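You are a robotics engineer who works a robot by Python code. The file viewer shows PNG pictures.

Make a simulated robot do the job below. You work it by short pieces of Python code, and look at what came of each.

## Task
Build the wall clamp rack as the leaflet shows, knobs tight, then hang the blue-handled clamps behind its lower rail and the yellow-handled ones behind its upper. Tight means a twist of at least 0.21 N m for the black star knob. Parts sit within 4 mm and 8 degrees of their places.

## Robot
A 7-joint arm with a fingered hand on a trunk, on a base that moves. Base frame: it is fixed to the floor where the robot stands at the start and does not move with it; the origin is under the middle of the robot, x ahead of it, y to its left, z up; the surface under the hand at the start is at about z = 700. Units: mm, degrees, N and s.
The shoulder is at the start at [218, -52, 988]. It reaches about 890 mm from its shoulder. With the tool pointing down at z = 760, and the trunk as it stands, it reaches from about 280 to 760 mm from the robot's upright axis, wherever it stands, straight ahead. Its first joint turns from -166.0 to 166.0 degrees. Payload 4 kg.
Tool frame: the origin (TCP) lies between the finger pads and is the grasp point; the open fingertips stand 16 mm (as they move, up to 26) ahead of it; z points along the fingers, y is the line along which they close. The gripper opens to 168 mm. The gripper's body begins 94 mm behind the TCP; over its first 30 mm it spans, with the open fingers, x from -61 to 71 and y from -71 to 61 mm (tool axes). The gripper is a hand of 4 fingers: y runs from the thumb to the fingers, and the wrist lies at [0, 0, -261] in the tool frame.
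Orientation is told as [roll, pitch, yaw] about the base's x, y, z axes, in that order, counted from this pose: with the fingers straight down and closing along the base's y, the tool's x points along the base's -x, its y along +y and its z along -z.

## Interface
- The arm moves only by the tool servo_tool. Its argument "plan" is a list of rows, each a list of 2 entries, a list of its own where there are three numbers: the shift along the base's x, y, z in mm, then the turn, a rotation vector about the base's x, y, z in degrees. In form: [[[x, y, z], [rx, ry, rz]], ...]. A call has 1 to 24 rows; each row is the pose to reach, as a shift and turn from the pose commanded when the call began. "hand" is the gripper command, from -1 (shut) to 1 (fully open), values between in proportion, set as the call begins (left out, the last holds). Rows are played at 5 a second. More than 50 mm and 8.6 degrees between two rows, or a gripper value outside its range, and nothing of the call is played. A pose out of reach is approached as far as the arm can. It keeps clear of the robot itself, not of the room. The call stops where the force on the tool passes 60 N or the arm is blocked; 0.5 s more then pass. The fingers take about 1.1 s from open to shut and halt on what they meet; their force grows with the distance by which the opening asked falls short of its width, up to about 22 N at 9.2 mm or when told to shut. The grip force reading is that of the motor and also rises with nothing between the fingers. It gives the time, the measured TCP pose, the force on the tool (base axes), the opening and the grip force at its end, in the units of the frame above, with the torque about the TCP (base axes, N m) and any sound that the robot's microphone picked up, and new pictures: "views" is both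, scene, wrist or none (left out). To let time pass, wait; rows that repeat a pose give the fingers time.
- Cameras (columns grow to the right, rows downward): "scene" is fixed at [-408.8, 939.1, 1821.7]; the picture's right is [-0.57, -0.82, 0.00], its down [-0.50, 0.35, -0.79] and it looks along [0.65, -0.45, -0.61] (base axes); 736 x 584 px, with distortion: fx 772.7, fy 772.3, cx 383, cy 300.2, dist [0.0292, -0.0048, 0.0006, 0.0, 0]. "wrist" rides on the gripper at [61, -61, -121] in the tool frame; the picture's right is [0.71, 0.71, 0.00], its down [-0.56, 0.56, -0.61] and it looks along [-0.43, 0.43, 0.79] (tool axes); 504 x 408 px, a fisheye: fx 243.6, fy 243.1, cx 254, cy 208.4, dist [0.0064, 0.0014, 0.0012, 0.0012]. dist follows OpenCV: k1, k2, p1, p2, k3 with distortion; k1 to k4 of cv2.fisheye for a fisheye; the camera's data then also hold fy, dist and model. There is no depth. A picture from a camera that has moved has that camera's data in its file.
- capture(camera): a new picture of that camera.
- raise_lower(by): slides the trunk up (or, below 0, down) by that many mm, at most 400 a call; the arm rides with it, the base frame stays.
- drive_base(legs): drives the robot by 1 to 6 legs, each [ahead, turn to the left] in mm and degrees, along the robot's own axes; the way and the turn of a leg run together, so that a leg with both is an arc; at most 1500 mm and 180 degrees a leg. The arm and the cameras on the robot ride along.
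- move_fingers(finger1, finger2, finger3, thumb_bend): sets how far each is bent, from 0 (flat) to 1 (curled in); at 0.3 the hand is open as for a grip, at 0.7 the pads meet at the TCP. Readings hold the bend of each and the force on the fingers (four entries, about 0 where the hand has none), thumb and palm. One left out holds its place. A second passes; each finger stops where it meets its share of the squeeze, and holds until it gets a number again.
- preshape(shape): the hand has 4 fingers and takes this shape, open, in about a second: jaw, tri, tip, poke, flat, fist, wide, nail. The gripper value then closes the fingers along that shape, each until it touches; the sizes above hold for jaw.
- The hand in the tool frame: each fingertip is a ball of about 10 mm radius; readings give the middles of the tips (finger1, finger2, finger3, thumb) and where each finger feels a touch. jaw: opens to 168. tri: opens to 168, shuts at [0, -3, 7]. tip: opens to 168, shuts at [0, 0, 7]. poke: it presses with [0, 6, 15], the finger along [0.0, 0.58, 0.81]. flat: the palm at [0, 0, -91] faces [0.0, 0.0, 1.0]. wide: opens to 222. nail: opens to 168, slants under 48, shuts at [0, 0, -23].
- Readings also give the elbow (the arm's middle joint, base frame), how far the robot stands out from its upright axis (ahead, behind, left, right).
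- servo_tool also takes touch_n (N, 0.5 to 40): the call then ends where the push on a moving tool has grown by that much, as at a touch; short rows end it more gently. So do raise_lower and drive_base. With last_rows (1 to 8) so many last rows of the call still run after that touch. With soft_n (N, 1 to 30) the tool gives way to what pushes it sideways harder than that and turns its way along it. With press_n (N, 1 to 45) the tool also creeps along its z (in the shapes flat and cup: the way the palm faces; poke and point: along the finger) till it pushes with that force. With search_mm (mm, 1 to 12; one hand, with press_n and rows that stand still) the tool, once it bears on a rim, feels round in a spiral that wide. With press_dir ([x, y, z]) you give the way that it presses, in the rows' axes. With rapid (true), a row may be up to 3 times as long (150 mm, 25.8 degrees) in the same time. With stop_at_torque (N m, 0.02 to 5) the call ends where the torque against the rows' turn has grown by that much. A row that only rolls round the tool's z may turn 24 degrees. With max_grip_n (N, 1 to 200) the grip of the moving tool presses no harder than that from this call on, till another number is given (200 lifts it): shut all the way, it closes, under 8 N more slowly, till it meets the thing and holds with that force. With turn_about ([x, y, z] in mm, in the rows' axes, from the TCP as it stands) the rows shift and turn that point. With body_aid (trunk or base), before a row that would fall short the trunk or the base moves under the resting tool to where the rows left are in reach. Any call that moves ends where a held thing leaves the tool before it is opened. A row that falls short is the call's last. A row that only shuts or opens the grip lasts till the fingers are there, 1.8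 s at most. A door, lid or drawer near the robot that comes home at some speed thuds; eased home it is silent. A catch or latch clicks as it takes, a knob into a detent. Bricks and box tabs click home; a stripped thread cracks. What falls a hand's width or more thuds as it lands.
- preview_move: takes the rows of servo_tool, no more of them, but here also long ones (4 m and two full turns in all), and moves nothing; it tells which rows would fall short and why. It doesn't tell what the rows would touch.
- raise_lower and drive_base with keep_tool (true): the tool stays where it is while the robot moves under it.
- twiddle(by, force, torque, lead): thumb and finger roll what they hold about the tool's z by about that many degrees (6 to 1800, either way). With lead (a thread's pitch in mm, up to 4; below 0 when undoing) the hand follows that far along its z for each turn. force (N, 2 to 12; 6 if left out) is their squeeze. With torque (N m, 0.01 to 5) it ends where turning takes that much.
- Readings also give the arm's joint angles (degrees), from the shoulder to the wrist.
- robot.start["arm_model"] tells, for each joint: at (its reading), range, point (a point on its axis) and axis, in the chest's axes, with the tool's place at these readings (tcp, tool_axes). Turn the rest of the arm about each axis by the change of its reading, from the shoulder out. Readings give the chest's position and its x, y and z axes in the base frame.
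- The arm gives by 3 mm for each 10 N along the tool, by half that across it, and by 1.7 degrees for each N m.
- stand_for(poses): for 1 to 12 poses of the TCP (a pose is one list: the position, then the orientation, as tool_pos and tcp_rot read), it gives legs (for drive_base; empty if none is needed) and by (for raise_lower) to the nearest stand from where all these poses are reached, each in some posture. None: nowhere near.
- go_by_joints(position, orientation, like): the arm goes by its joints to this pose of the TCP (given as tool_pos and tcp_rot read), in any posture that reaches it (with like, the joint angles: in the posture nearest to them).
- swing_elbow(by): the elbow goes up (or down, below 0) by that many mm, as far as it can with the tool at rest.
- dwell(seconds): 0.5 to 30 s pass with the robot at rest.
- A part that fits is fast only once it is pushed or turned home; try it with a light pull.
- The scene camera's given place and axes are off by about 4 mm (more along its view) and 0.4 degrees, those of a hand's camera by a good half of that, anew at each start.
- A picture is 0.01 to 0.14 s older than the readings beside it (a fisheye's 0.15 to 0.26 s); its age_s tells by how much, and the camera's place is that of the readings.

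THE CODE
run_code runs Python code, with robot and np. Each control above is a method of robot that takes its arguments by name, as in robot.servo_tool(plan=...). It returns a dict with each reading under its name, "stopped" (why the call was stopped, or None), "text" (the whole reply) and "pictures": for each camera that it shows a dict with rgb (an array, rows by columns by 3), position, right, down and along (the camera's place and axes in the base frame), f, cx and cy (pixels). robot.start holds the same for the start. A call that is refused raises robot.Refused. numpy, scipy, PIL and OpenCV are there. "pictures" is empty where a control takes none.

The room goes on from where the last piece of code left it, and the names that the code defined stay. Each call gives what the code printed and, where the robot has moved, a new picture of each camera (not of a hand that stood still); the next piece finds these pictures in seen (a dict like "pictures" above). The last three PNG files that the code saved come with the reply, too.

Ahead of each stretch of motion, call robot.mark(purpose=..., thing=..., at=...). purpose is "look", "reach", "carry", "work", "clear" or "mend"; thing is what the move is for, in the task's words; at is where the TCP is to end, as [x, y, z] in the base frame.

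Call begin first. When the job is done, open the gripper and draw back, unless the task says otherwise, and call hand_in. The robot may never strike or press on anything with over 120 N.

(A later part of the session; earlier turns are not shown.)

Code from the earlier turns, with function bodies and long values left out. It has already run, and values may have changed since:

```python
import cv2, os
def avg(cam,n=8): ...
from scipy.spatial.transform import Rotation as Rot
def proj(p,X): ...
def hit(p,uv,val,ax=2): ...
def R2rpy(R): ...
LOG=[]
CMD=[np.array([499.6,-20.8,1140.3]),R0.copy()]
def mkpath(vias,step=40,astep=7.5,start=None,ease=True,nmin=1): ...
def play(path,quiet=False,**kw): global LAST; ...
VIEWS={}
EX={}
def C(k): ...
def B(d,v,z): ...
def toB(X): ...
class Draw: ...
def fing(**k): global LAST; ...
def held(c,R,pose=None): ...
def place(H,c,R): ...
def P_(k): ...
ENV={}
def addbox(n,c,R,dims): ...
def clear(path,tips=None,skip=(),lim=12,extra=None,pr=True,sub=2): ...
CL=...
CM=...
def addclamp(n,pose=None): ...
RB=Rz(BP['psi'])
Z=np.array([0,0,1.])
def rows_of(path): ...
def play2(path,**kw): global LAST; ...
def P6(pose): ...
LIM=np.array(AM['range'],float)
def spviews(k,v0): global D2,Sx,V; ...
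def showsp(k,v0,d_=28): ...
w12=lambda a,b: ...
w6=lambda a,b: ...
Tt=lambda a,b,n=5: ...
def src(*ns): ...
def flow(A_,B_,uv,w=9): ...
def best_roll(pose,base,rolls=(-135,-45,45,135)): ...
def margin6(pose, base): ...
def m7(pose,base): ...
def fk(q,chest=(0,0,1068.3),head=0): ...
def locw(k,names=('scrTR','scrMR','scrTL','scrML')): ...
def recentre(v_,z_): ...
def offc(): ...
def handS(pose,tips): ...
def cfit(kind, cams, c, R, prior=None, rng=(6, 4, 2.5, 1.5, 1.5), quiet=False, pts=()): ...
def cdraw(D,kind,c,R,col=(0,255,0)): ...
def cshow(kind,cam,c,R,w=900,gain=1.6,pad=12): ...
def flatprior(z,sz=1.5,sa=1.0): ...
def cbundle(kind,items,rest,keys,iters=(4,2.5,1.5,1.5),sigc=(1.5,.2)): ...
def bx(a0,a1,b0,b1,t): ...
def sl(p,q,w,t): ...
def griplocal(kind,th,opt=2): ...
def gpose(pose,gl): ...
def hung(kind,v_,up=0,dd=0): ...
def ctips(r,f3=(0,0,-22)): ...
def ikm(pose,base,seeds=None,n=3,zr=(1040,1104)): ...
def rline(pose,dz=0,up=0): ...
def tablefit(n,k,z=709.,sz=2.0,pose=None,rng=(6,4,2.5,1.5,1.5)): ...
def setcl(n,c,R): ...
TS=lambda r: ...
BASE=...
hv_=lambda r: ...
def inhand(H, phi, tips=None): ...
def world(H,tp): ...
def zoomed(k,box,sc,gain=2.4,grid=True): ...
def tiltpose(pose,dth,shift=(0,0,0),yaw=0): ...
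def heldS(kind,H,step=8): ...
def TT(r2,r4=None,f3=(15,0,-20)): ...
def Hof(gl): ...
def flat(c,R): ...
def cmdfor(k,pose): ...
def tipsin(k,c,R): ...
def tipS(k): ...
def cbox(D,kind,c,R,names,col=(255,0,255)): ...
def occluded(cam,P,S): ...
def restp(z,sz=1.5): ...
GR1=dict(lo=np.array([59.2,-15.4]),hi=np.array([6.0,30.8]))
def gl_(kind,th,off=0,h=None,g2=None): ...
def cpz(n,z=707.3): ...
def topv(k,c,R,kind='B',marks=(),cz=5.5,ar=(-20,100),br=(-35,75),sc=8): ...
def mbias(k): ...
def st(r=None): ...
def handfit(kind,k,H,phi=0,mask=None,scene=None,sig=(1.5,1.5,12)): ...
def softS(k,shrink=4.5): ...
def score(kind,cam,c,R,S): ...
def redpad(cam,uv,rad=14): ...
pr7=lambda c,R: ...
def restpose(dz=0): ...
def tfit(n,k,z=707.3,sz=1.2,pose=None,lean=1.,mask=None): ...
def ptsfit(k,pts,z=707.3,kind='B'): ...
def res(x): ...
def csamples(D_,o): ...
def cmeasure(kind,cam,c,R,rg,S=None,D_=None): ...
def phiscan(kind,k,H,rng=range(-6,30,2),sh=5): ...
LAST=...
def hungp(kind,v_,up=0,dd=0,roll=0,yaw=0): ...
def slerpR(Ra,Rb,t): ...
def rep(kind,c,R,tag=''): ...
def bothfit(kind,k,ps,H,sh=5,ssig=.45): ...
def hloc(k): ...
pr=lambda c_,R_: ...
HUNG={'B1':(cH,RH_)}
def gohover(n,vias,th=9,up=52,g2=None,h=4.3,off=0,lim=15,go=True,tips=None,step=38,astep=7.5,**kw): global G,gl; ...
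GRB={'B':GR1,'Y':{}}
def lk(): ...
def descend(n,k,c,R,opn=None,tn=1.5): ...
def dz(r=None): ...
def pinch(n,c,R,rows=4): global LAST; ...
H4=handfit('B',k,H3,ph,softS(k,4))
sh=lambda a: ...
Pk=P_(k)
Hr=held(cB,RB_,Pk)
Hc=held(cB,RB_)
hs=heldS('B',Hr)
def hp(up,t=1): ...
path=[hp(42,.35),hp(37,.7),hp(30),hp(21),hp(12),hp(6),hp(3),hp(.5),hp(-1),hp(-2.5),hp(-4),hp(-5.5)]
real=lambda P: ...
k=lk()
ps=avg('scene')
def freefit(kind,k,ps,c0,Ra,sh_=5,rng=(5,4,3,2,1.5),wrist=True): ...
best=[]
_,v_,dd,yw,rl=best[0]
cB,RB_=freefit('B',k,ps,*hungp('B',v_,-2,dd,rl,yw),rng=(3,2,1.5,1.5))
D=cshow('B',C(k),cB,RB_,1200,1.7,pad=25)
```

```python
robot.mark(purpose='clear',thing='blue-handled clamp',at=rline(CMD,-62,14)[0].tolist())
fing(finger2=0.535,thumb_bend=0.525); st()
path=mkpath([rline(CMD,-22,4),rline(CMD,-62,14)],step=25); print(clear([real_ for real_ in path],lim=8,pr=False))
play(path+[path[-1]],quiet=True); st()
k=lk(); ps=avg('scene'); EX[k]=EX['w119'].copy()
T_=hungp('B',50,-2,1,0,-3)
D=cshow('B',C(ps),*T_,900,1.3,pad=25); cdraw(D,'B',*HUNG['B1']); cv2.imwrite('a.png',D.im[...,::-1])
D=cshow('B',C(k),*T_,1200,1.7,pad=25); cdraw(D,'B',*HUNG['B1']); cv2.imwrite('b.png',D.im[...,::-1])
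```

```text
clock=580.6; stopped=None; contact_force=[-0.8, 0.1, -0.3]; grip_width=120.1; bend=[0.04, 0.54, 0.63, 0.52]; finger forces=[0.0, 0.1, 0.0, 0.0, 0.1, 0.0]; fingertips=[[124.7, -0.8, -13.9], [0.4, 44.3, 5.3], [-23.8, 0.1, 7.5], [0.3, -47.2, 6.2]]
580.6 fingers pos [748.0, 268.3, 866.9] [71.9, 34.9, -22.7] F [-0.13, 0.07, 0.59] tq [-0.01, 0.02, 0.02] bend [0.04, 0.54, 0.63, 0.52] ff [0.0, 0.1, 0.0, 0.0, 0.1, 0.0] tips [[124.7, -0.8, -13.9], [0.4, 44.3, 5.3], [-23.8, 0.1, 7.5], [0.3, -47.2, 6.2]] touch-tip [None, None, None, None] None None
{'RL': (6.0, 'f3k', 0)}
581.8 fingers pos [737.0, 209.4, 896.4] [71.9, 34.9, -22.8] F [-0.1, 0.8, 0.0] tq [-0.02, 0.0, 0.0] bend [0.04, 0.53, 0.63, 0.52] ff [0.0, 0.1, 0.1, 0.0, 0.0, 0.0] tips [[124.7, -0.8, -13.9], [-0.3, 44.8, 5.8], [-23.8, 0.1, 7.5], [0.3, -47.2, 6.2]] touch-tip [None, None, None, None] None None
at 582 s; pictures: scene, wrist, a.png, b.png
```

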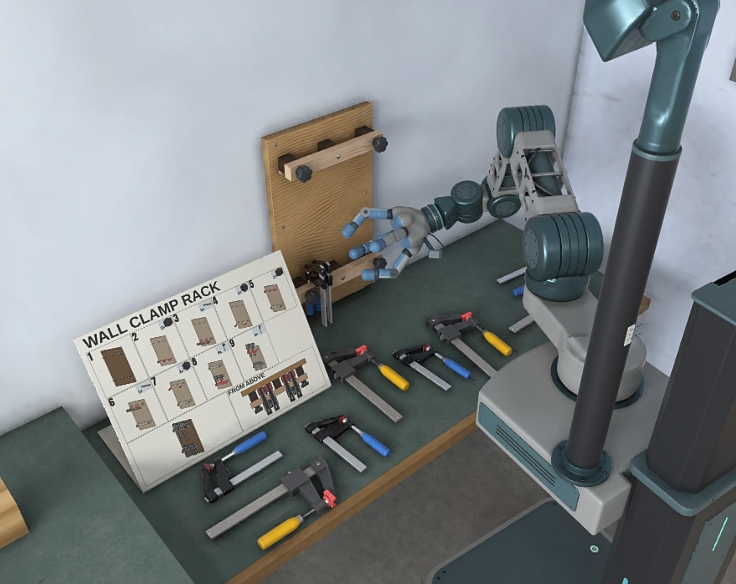

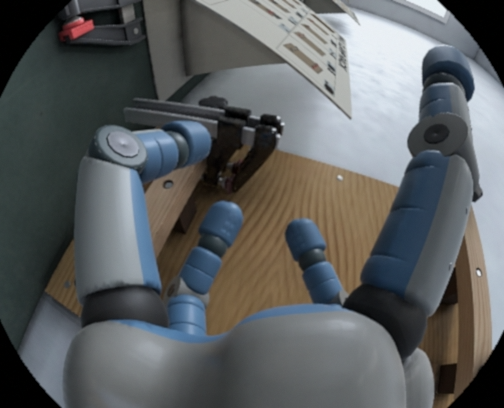

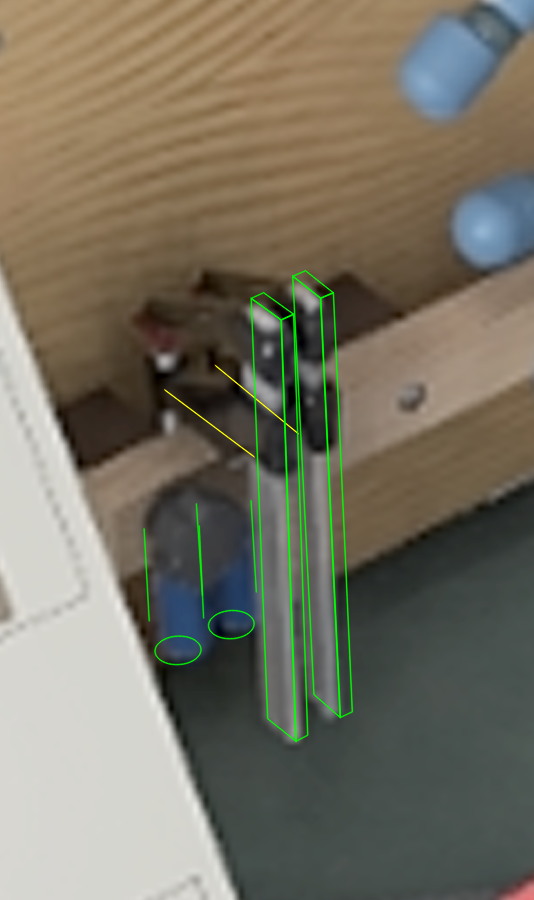

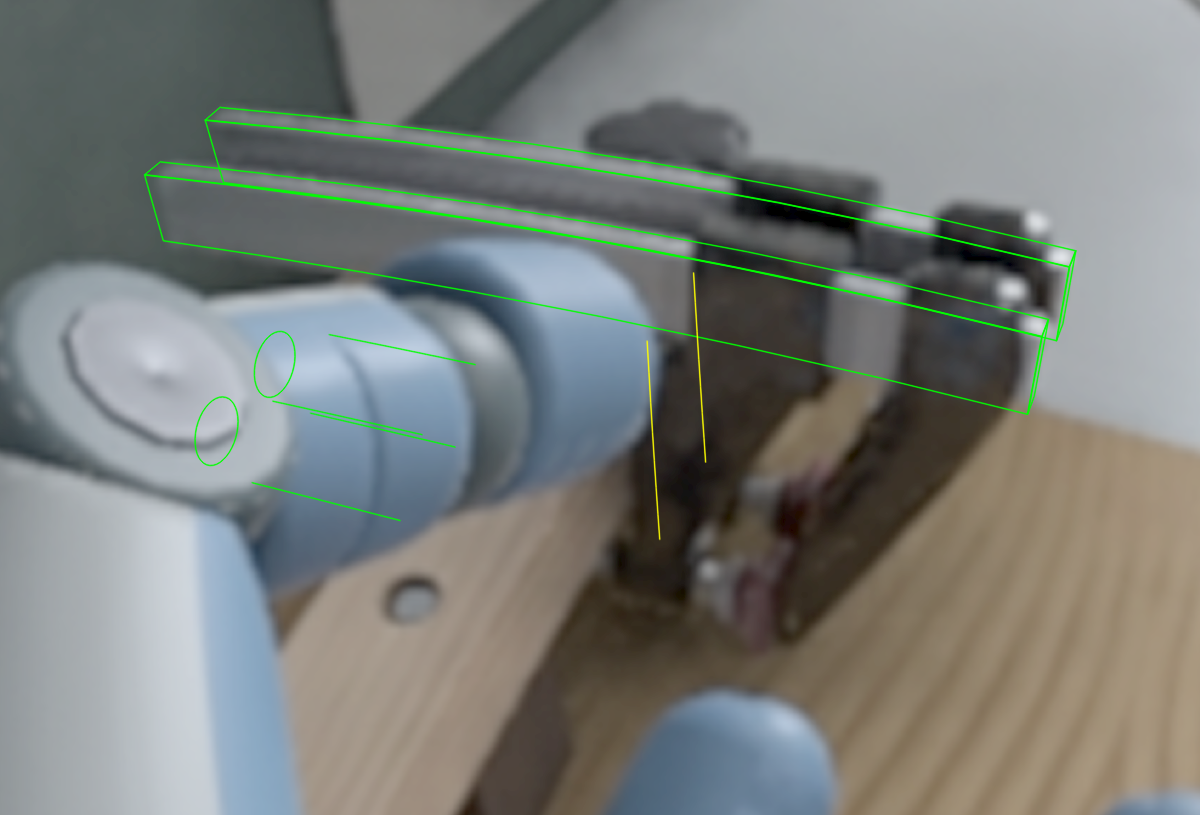

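```python
hloc(k)
cB,RB_=freefit('B',k,ps,*T_,rng=(2,2,1.5,1.5))
D=cshow('B',C(k),cB,RB_,1200,2.2,pad=25)
for l in ([39.8,56.8,0],[60,57,0],[33,57,0]):
    q=proj(C(k),cB+RB_@np.array(l,float))[0]; print(l,q)
cv2.imwrite('b.png',D.im[...,::-1])
HUNG['B2']=(cB,RB_); addclamp('B2',HUNG['B2'])
print(CL); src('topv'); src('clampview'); print(CM['B']); print(CM['Y'])
```

```text
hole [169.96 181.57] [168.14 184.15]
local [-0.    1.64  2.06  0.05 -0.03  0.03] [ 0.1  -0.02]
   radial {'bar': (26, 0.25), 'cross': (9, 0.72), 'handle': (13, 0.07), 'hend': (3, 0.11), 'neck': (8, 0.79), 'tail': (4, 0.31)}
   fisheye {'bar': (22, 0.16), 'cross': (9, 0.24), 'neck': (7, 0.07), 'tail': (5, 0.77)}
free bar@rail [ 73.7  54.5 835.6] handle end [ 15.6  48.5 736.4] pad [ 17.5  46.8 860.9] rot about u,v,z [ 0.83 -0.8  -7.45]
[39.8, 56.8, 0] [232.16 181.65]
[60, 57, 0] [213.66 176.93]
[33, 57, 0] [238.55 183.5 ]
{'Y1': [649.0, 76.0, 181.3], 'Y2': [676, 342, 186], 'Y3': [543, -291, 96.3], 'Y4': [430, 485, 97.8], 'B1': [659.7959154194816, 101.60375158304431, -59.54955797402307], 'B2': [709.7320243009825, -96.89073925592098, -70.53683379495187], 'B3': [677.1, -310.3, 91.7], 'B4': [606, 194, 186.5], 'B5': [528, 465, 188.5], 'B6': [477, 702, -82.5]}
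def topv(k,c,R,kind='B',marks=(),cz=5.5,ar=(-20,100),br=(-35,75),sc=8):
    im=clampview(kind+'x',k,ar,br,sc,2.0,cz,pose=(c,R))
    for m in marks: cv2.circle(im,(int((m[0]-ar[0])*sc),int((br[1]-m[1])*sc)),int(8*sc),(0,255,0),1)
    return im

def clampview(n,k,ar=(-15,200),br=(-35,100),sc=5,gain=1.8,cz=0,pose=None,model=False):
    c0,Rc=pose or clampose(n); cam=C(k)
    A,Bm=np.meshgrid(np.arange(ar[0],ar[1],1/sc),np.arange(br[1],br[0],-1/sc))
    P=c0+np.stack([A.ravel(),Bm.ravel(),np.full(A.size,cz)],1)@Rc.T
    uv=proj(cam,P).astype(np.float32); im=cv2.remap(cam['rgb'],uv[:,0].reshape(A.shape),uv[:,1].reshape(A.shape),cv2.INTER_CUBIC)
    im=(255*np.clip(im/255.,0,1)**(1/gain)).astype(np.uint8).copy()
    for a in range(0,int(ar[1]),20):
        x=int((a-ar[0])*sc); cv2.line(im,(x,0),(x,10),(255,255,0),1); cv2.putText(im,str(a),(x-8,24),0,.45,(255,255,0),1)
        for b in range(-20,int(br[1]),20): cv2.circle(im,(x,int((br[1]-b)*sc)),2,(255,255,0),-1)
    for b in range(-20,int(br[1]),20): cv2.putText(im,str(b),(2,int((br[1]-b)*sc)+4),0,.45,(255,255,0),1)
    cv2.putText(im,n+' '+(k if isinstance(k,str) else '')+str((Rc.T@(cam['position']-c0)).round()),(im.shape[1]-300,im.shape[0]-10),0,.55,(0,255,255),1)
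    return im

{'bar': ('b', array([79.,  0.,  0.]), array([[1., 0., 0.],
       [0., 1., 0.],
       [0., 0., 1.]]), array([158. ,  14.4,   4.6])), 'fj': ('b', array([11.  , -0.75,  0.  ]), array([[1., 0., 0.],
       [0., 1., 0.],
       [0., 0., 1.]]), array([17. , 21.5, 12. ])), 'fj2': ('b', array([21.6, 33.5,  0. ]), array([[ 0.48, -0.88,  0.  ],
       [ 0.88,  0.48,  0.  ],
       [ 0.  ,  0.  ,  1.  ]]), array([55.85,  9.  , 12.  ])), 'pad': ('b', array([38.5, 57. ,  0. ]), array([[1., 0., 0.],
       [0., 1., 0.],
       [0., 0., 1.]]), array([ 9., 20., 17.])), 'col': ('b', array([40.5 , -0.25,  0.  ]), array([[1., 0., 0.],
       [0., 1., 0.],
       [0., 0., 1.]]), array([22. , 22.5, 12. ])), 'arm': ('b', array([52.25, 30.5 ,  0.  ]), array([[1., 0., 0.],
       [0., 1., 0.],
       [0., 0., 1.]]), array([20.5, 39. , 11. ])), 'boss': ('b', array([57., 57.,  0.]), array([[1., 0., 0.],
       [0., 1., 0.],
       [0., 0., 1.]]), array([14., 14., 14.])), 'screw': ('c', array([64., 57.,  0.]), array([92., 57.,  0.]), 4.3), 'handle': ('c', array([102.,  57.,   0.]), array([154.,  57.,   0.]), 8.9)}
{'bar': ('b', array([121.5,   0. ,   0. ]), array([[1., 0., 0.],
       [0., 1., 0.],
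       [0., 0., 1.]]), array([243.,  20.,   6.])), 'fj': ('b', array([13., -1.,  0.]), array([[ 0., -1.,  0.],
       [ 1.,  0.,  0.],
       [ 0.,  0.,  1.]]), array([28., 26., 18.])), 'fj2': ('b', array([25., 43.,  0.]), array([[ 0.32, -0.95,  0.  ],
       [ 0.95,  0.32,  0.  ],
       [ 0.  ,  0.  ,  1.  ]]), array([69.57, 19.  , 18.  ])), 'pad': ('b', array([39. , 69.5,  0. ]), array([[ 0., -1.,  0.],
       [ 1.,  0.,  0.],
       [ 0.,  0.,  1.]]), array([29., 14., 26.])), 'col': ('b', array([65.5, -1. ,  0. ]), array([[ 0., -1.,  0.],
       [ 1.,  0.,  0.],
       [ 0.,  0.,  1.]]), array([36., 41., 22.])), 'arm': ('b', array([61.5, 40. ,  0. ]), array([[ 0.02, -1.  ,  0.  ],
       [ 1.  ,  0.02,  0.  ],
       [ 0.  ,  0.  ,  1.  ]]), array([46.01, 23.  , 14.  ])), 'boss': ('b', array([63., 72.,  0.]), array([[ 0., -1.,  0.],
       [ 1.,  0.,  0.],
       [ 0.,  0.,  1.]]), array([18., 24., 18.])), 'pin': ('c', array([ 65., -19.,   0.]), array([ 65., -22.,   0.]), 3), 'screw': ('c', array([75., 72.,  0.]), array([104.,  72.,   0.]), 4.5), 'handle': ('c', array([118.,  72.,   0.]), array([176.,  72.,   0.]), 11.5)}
at 582 s; pictures: b.png
```

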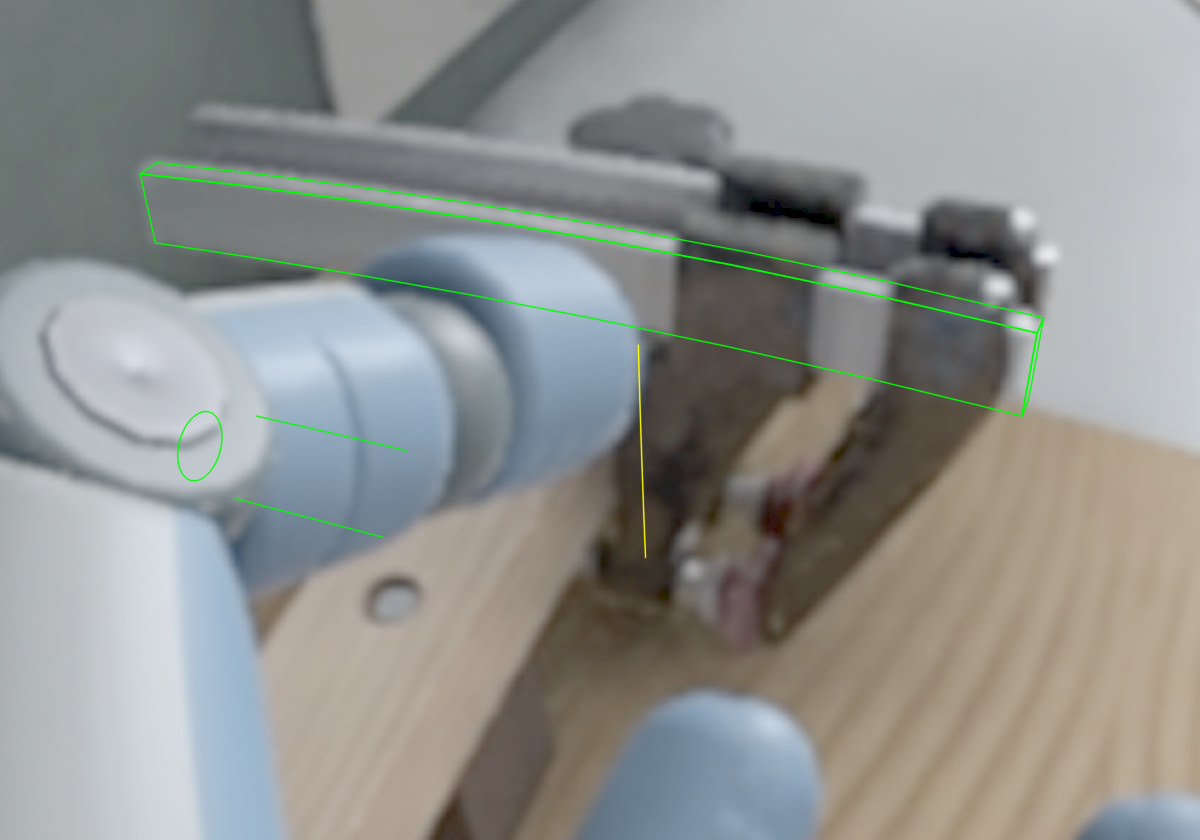

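```python
print(LIM.T, LAST['joint angles'], LAST['chest position'])
glB=gl_('B',9,1.,h=4,g2=GR1)
for n in ('B3','B4','B5','B6'):
    G_=gpose(cpz(n),glB); print(n,G_[0].round(),R2rpy(G_[1]).round(),toB(G_[0]).round(),{a:b[:2] for a,b in clear([G_],TS(42),lim=15,pr=False,skip=(n,)).items()},[ (b,ikm(G_,b)[0]) for b in (BASE,(125,30,0),(130,-30,0))])
H28=inhand(H4,10)
for v_ in (27,-26,-47,-68):
    print(v_,[(b,ikm(place(H28,*hungp('B',v_,0,0,-1,-3)),b)[0],ikm(place(H4,*hungp('B',v_+12,80,0,-4,-7)),b)[0]) for b in (BASE,(125,30,0),(130,-30,0))])
print(ENV['leaf'])
```

```text
[[-108. -135.  -84.    2.  -84. -115. -172.]
 [ 108.  135.  118.  147.   84.  115.  172.]] [15.1, 9.7, 59.8, 103.2, -79.1, 16.2, -39.9] [119.5, 84.1, 1068.2]
B3 [ 669. -279.  718.] [  0.  -9. 141.] [ 209. -494.  718.] {'table': (-0.7, 'f2t')} [((119.8, 84.4, 0.1), 53), ((125, 30, 0), 61), ((130, -30, 0), 54)]
B4 [576. 183. 718.] [   0.   -9. -124.] [248. -24. 718.] {'table': (-0.7, 'f2t'), 'Y2fj2': (-12.9, 'f1d'), 'Y2pad': (-12.5, 'f1d'), 'Y2arm': (-0.1, 'f1d'), 'Y2boss': (0.3, 'f1d')} [((119.8, 84.4, 0.1), 36), ((125, 30, 0), 38), ((130, -30, 0), 52)]
B5 [498. 453. 718.] [   0.   -9. -122.] [295. 253. 718.] {'table': (-0.7, 'f2t'), 'leaf': (-0.8, 'f1t'), 'B6handle': (-7.1, 'f1d'), 'Y4bar': (10.5, 'f4d'), 'Y4fj': (4.4, 'f4d')} [((119.8, 84.4, 0.1), 55), ((125, 30, 0), 49), ((130, -30, 0), 60)]
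B6 [489. 672. 718.] [  0.  -9. -33.] [280. 471. 718.] {'table': (-0.7, 'f2t'), 'leaf': (-6.4, 'f3t'), 'Y4bar': (2.8, 'f1d')} [((119.8, 84.4, 0.1), 52), ((125, 30, 0), -5), ((130, -30, 0), -33)]
27 [((119.8, 84.4, 0.1), 11, 14), ((125, 30, 0), 19, 18), ((130, -30, 0), 23, 19)]
-26 [((119.8, 84.4, 0.1), 5, 8), ((125, 30, 0), 17, 10), ((130, -30, 0), 20, 9)]
-47 [((119.8, 84.4, 0.1), 11, 4), ((125, 30, 0), 15, 11), ((130, -30, 0), 10, 17)]
-68 [((119.8, 84.4, 0.1), 9, 4), ((125, 30, 0), 12, 4), ((130, -30, 0), 17, 12)]
('b', array([648.06, 582.25, 836.71]), array([[ 0.5 , -0.11, -0.86],
       [ 0.06,  0.99, -0.1 ],
       [ 0.86,  0.  ,  0.5 ]]), array([150.31, 209.  ,   1.5 ]))
at 582 s; pictures: none, as the robot has not moved
```

```python
for kk in ('w109','w110','w111','w112','w113'): print(kk,VIEWS[kk]['tool'][0].round(1),R2rpy(VIEWS[kk]['tool'][1]).round(1),VIEWS[kk]['tips'][1])
kk=[x for x in ('w109','w110','w111','w112') if VIEWS[x]['tool'][0][2]>745][-1]
c_,R_=tfit('B2',kk,mask=softS(kk,4))
im=topv(kk,c_,R_,marks=[(59.2,-15.4),(6,30.8),(0.5,22.5)],sc=9); cv2.imwrite('a.png',im[...,::-1])
ps=avg('scene'); cv2.imwrite('b.png',cv2.resize(C(ps)['rgb'][330:584,60:440],None,fx=4,fy=4,interpolation=cv2.INTER_CUBIC)[...,::-1])
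print(ENV['table'],ENV['sidewall'])
```

```text
w109 [ 731.3 -116.1  764.2] [ -0.1  -8.8 -22.2] [ 0.  35.2  6.3]
w110 [ 731.5 -115.9  764.5] [  0.2  -8.8 -22.2] [-0.1 33.9  6.1]
w111 [ 731.7 -116.   764.6] [ -0.   -9.  -22.2] [ 0.3  2.1 -8.8]
w112 [ 729.  -124.   718.3] [  0.4  -3.7 -21.5] [ 0.  41.5  7.1]
w113 [ 728.7 -125.3  717.2] [  0.5  -3.6 -21.5] [ 0.6 34.9  5.8]
   fisheye {'bar': (32, 0.25), 'cross': (9, 0.09), 'head': (3, 0.11), 'neck': (10, 0.2), 'tail': (5, 0.12)}
B2 w111 [709.74 -96.89 707.09] -70.5 [1.11 1.77]
('b', array([600.22, 220.48, 682.  ]), array([[ 0.99, -0.11,  0.  ],
       [ 0.11,  0.99,  0.  ],
       [ 0.  ,  0.  ,  1.  ]]), array([238., 605.,  20.])) ('b', array([ 426.25, -723.68, 1200.  ]), array([[ 0.99, -0.11,  0.  ],
       [ 0.11,  0.99,  0.  ],
       [ 0.  ,  0.  ,  1.  ]]), array([1000.,   50., 1200.]))
at 582 s; pictures: a.png, b.png
```

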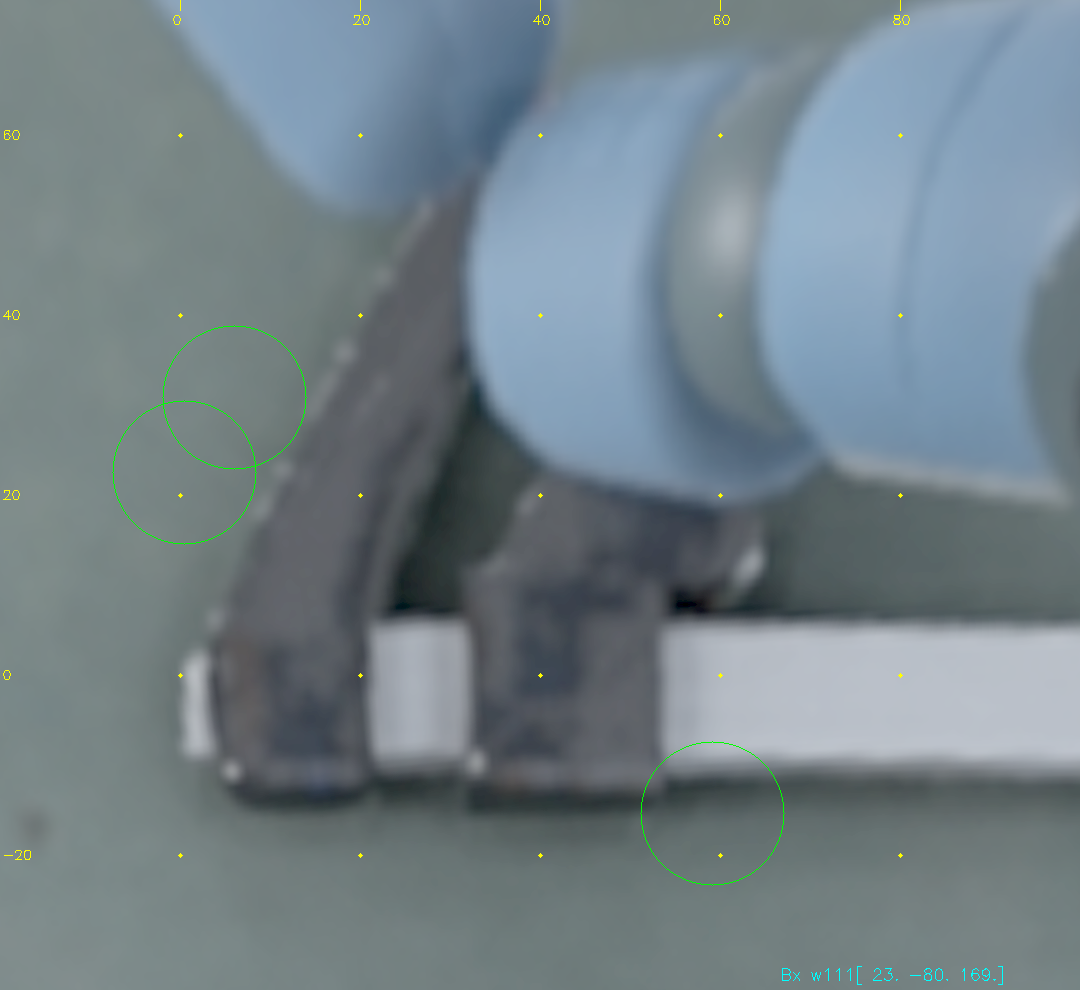

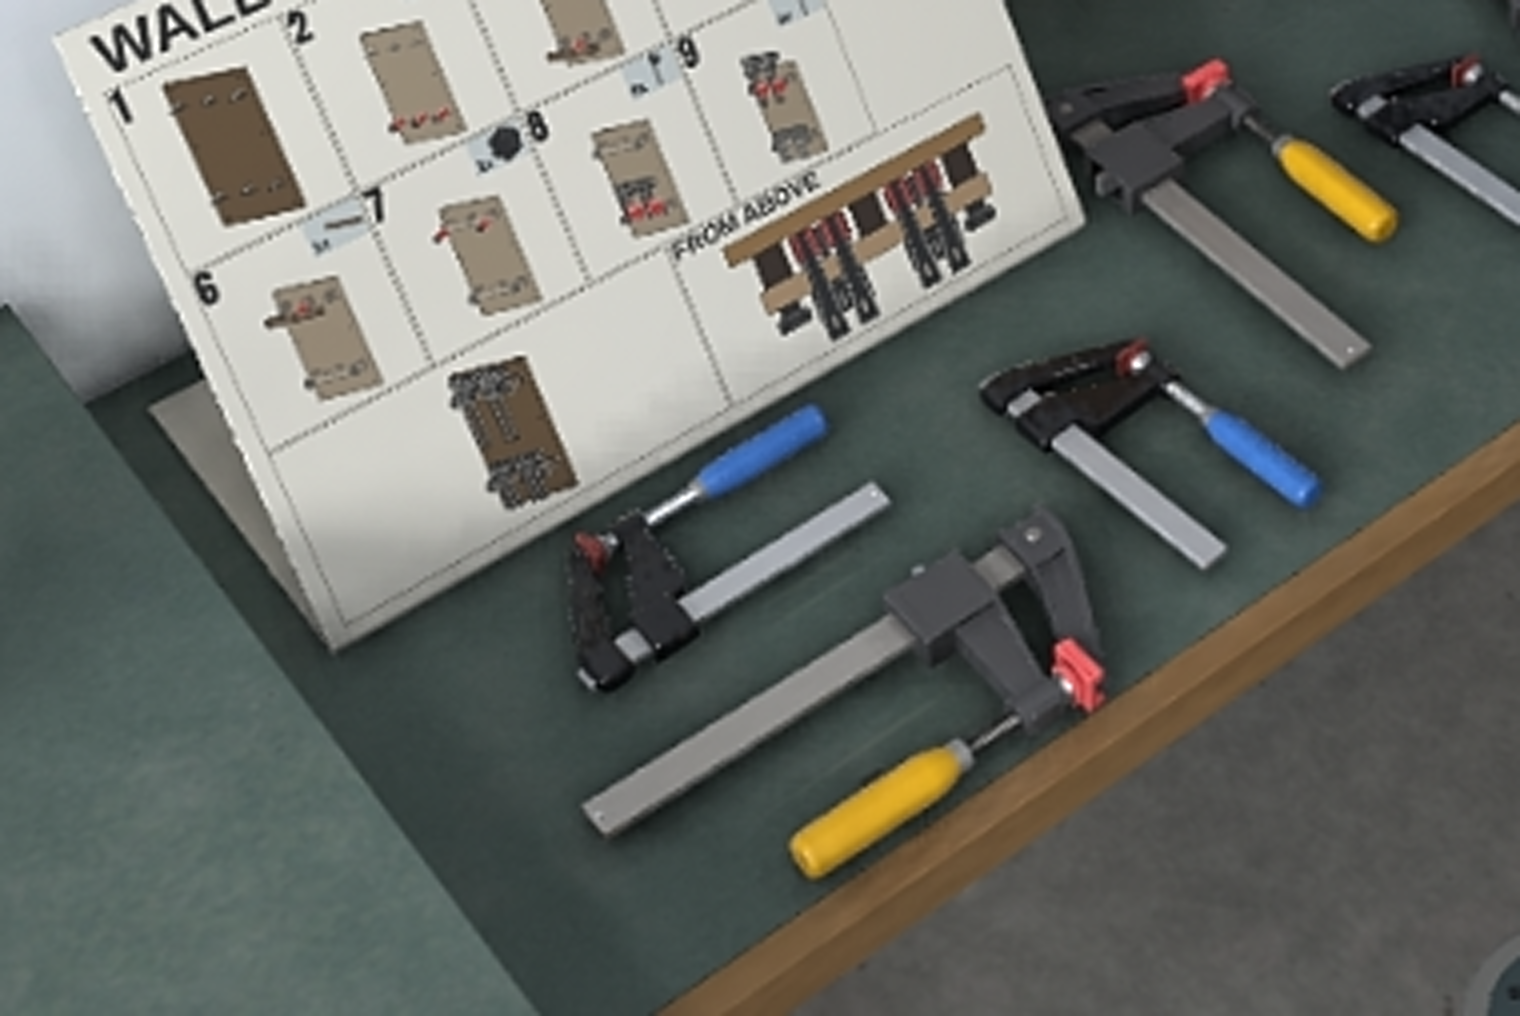

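```python
seen_=set()
for r in LOG:
    if not isinstance(r,dict) or 'clock' not in r or r['clock']<385 or r['clock'] in seen_: continue
    seen_.add(r['clock']); t=np.array(r['fingertips'])
    if r.get('shape') in('tip','nail') : print(r['clock'],r['shape'],round(r['tool_pos'][2],1),r['tcp_rot'][:2],r['bend'],np.array(r['finger forces'])[[0,1,2,4]],'f1',t[0,[0,2]],'f2',t[1,1:],'f3',t[2,[0,2]],'th',t[3,1:],r.get('grip_force'),(r['stopped'] or '')[:25])
cam=C(ps); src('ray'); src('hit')
for px in ((62,407),(120,490),(193,582)):
    o_,d_=cam['position'],None
    print(px,[ (z_,toB(hit(cam,px,z_)).round()) if True else 0 for z_ in (702,800,850,900,950)])
```

```text
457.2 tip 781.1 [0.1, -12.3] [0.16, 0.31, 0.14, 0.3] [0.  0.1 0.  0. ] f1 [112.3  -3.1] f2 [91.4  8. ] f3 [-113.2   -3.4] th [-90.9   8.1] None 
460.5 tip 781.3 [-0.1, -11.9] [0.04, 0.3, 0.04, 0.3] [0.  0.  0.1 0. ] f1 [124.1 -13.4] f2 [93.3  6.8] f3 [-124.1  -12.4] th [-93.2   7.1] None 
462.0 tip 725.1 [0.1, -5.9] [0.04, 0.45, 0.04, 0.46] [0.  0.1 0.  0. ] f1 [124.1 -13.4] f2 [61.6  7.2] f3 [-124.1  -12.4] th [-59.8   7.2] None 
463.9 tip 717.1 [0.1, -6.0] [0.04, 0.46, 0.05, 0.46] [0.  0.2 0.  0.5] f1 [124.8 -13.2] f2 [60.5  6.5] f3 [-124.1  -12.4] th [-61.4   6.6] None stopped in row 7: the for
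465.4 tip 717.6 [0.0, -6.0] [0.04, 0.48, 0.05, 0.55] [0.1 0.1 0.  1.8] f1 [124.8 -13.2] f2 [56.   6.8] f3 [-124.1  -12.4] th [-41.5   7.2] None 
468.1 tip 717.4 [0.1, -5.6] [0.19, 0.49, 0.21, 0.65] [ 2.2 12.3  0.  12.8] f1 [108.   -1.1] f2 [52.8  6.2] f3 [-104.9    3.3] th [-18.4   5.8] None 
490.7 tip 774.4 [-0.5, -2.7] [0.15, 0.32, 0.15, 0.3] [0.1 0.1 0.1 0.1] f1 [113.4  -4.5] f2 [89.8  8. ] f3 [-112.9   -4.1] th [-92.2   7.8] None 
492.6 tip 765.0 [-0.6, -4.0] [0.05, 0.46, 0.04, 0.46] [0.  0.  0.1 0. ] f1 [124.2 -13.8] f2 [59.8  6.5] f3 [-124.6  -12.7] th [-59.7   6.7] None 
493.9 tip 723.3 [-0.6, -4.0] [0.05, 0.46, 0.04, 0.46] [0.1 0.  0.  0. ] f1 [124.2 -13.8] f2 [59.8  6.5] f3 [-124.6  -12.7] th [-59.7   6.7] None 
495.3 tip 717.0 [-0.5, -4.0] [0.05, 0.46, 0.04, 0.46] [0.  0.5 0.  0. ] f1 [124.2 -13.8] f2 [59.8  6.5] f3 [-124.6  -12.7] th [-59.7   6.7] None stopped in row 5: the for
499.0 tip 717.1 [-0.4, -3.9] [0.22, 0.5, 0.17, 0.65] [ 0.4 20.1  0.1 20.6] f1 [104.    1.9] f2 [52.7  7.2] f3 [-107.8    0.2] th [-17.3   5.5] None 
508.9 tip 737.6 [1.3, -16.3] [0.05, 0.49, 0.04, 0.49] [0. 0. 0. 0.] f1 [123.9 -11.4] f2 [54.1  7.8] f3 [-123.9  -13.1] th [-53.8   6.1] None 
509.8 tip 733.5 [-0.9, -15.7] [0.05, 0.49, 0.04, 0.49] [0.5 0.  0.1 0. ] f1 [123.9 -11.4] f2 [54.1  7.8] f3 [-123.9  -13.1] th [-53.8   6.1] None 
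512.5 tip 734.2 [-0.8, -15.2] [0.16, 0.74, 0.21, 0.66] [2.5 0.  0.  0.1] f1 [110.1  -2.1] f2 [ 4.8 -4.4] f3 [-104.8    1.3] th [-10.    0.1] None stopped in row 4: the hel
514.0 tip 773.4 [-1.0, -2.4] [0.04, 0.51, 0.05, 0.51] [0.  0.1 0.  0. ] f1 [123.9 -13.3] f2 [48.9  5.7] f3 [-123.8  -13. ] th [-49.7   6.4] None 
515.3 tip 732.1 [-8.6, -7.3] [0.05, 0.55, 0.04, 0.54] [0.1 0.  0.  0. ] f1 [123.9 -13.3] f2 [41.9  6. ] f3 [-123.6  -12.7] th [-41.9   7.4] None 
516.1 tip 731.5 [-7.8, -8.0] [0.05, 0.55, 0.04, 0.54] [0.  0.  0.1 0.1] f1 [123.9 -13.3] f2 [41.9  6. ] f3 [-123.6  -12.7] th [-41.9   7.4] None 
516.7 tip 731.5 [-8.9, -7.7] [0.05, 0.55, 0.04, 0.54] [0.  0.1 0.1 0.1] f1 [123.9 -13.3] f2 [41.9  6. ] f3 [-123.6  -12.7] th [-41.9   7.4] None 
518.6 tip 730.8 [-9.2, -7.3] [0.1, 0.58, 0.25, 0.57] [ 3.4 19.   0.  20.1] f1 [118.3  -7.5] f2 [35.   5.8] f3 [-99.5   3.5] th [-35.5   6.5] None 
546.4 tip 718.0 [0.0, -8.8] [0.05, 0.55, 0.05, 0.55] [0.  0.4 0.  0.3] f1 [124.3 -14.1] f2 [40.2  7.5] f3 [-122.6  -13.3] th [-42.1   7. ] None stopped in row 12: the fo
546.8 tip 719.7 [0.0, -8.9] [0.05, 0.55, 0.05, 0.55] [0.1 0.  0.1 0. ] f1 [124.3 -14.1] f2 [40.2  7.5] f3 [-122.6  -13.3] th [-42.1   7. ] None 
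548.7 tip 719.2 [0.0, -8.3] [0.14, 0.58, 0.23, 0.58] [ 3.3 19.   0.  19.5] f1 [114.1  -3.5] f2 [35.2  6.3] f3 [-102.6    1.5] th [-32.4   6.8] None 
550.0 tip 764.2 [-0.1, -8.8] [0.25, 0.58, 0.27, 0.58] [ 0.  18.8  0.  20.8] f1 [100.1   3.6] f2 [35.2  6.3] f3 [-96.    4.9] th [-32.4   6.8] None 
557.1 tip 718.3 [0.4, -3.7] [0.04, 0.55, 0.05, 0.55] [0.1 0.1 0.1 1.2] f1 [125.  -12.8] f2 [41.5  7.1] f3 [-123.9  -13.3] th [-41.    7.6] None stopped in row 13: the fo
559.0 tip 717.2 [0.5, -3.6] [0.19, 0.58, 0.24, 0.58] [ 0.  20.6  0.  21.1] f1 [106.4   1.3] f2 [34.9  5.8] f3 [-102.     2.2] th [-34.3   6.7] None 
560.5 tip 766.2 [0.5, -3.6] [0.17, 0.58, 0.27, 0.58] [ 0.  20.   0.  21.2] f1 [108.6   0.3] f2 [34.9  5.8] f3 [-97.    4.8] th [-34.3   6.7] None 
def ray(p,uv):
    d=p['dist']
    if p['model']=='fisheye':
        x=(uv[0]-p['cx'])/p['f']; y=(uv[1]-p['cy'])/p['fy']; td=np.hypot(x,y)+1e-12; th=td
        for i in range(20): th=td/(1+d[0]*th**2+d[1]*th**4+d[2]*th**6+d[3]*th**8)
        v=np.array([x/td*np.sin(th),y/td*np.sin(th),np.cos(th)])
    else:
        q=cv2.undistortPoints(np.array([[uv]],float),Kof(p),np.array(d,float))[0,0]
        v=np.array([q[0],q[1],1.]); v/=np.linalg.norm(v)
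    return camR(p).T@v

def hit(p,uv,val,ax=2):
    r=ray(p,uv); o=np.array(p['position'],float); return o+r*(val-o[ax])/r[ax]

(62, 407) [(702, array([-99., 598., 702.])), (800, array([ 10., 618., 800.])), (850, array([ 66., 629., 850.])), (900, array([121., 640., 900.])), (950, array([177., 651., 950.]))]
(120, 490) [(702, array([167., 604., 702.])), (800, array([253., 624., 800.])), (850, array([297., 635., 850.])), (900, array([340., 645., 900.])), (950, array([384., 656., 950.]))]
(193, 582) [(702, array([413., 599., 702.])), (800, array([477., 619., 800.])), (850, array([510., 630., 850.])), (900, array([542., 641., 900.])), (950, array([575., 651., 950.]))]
at 582 s; pictures: none, as the robot has not moved
```

```python
addbox('cab',B(270,613+200,387),RB,[600,400,776])
print(ENV['cab'])
GR2={'lo':np.array([59.2,-15.4]),'hi':np.array([1.1,20.9])}; GRB['B']=GR2
gl=gl_('B',8,1.,h=4,g2=GR2); G=gpose(cpz('B6'),gl); hov=(G[0]+Z*52,G[1])
TF=[[124.7,0,-14],[0,42,6],[-80,0,10],[0,-42,6.5]]
print('down',clear([hov,G],TF,lim=20,pr=False,skip=('table',),sub=4))
for dx,dy in((-28,10),(-32,25),(-35,35)):
    c_,R_=cpz('B6'); c_=c_+[dx,dy,0]; G2=gpose((c_,R_),gl_('B',3.5,1.,h=4,g2=GR2))
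    print(dx,dy,{a:b[:2] for a,b in clear([G2],TS(42),lim=22,pr=False,skip=('table','B6'),extra=heldS('B',held(c_,R_,G2))).items()},{a:b[:2] for a,b in clear([G2],[[100,0,3],[0,35,6],[-100,0,3],[0,-35,6]],lim=15,pr=False,skip=('table','B6')).items()},ikm(G2,BASE)[0])
V=[(np.array(p,float),slerpR(CMD[1],hov[1],t)) for p,t in(((680,180,915),.12),((510,290,880),.6),((470,540,810),.95))]+[hov]
path=mkpath(V,step=40,astep=7.5); path+=[path[-1]]; print(len(path)); clear(path,lim=35)
print(robot.preview_move(plan=rows_of(path+[(G[0]+Z*25,G[1]),G]))['text'][:300])
```

```text
('b', array([ 459.4 , 1012.62,  387.  ]), array([[ 0.99, -0.11,  0.  ],
       [ 0.11,  0.99,  0.  ],
       [ 0.  ,  0.  ,  1.  ]]), array([300., 200., 388.]))
down {'leaf': (2.5, 'f3t', 1), 'B6bar': (1.8, 'f4t', 1), 'B6fj': (7.8, 'f2t', 1), 'B6fj2': (6.2, 'f2t', 1), 'B6col': (5.4, 'f4t', 1), 'B6arm': (12.2, 'f3d', 1), 'B6boss': (0.7, 'f3t', 1), 'B6screw': (3.0, 'f3t', 1), 'Y4bar': (4.5, 'f1d', 1), 'B6pad': (17.3, 'f3d', 1), 'B6handle': (16.2, 'f3t', 1)}
-28 10 {'leaf': (3.5, 'f3t'), 'Y4bar': (7.1, 'f4d'), 'Y4pin': (17.2, 'held')} {'leaf': (11.7, 'f3t'), 'Y4bar': (7.1, 'f1d')} 54
-32 25 {'leaf': (5.4, 'f3t'), 'Y4bar': (5.2, 'f4d'), 'Y4col': (20.7, 'held'), 'Y4pin': (21.4, 'held')} {'leaf': (13.7, 'f3t'), 'Y4bar': (8.7, 'f4d')} 52
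-35 35 {'leaf': (7.0, 'f3t'), 'Y4bar': (3.6, 'f4d'), 'Y4col': (20.0, 'held')} {'Y4bar': (7.1, 'f4d')} 49
20
clear {}
every row is in reach
fingertips at the last pose, as now bent (base frame): [[368.0, 727.0, 714.0], [502.0, 715.0, 711.0], [505.0, 664.0, 714.0], [464.0, 632.0, 712.0]]
at 582 s; pictures: scene, wrist
```

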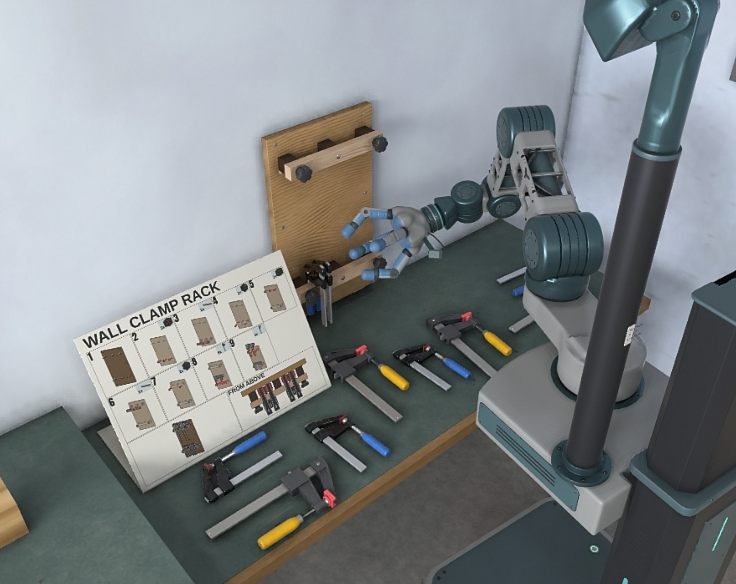

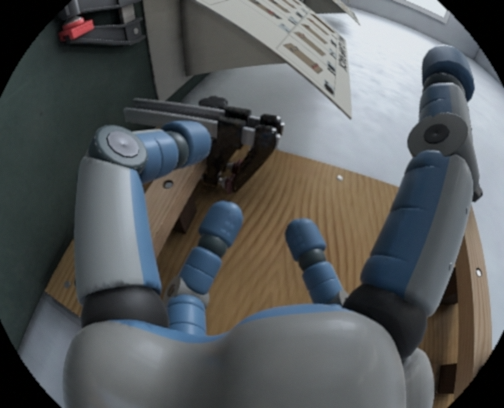

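```python
robot.mark(purpose='reach',thing='blue-handled clamp',at=G[0].tolist())
play(path,quiet=True); st()
fing(finger2=0.55,finger3=0.34,thumb_bend=0.55); st()
k=lk(); c,R=tfit('B6',k,mask=softS(k,4))
D=Draw(C(k),np.array([0,0,504,408]),3,1.5); cdraw(D,'B',c,R); cdraw(D,'Y',*cpz('Y4',712)); cdraw(D,'B',*cpz('B5'))
o=ENV['leaf']; cs=np.array([o[1]+o[2]@(np.array([sx,sy,1])*o[3]) for sx,sy in((-1,-1),(-1,1),(1,1),(1,-1),(-1,-1))])
for a_,b_ in zip(cs[:-1],cs[1:]):
    uv=proj(C(k),np.linspace(a_,b_,40))*3+1
    cv2.polylines(D.im,[uv.astype(np.int32)],False,(255,0,0),1)
cv2.imwrite('a.png',D.im[...,::-1])
```

```text
586.9 fingers pos [481.8, 674.8, 769.0] [-0.8, -7.9, -24.7] F [-0.4, 0.1, -0.5] tq [0.0, 0.01, -0.01] bend [0.03, 0.53, 0.63, 0.52] ff [0.1, 0.1, 0.0, 0.0, 0.0, 0.0] tips [[124.7, -0.8, -13.9], [-0.3, 44.8, 5.8], [-23.8, 0.1, 7.5], [0.3, -47.2, 6.2]] touch-tip [None, None, None, None] None None
clock=588.1; stopped=None; contact_force=[-0.5, -0.4, -0.6]; grip_width=118.4; bend=[0.03, 0.55, 0.45, 0.54]; finger forces=[0.0, 0.0, 0.0, 0.1, 0.0, 0.1]; fingertips=[[124.7, -0.8, -13.9], [-0.5, 40.9, 5.4], [-61.6, -0.4, 10.9], [0.5, -40.6, 5.2]]
588.1 fingers pos [481.7, 675.0, 768.8] [-0.7, -8.1, -24.8] F [0.03, 0.06, 0.24] tq [0.01, -0.04, 0.02] bend [0.03, 0.55, 0.45, 0.54] ff [0.0, 0.0, 0.0, 0.1, 0.0, 0.1] tips [[124.7, -0.8, -13.9], [-0.5, 40.9, 5.4], [-61.6, -0.4, 10.9], [0.5, -40.6, 5.2]] touch-tip [None, None, None, None] None None
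   fisheye {'bar': (25, 0.25), 'cross': (9, 0.1), 'head': (3, 0.2), 'neck': (10, 0.41), 'tail': (5, 0.09)}
B6 w124 [476.56 704.03 706.56] -83.7 [1.05 1.79]
at 588 s; pictures: scene, wrist, a.png
```

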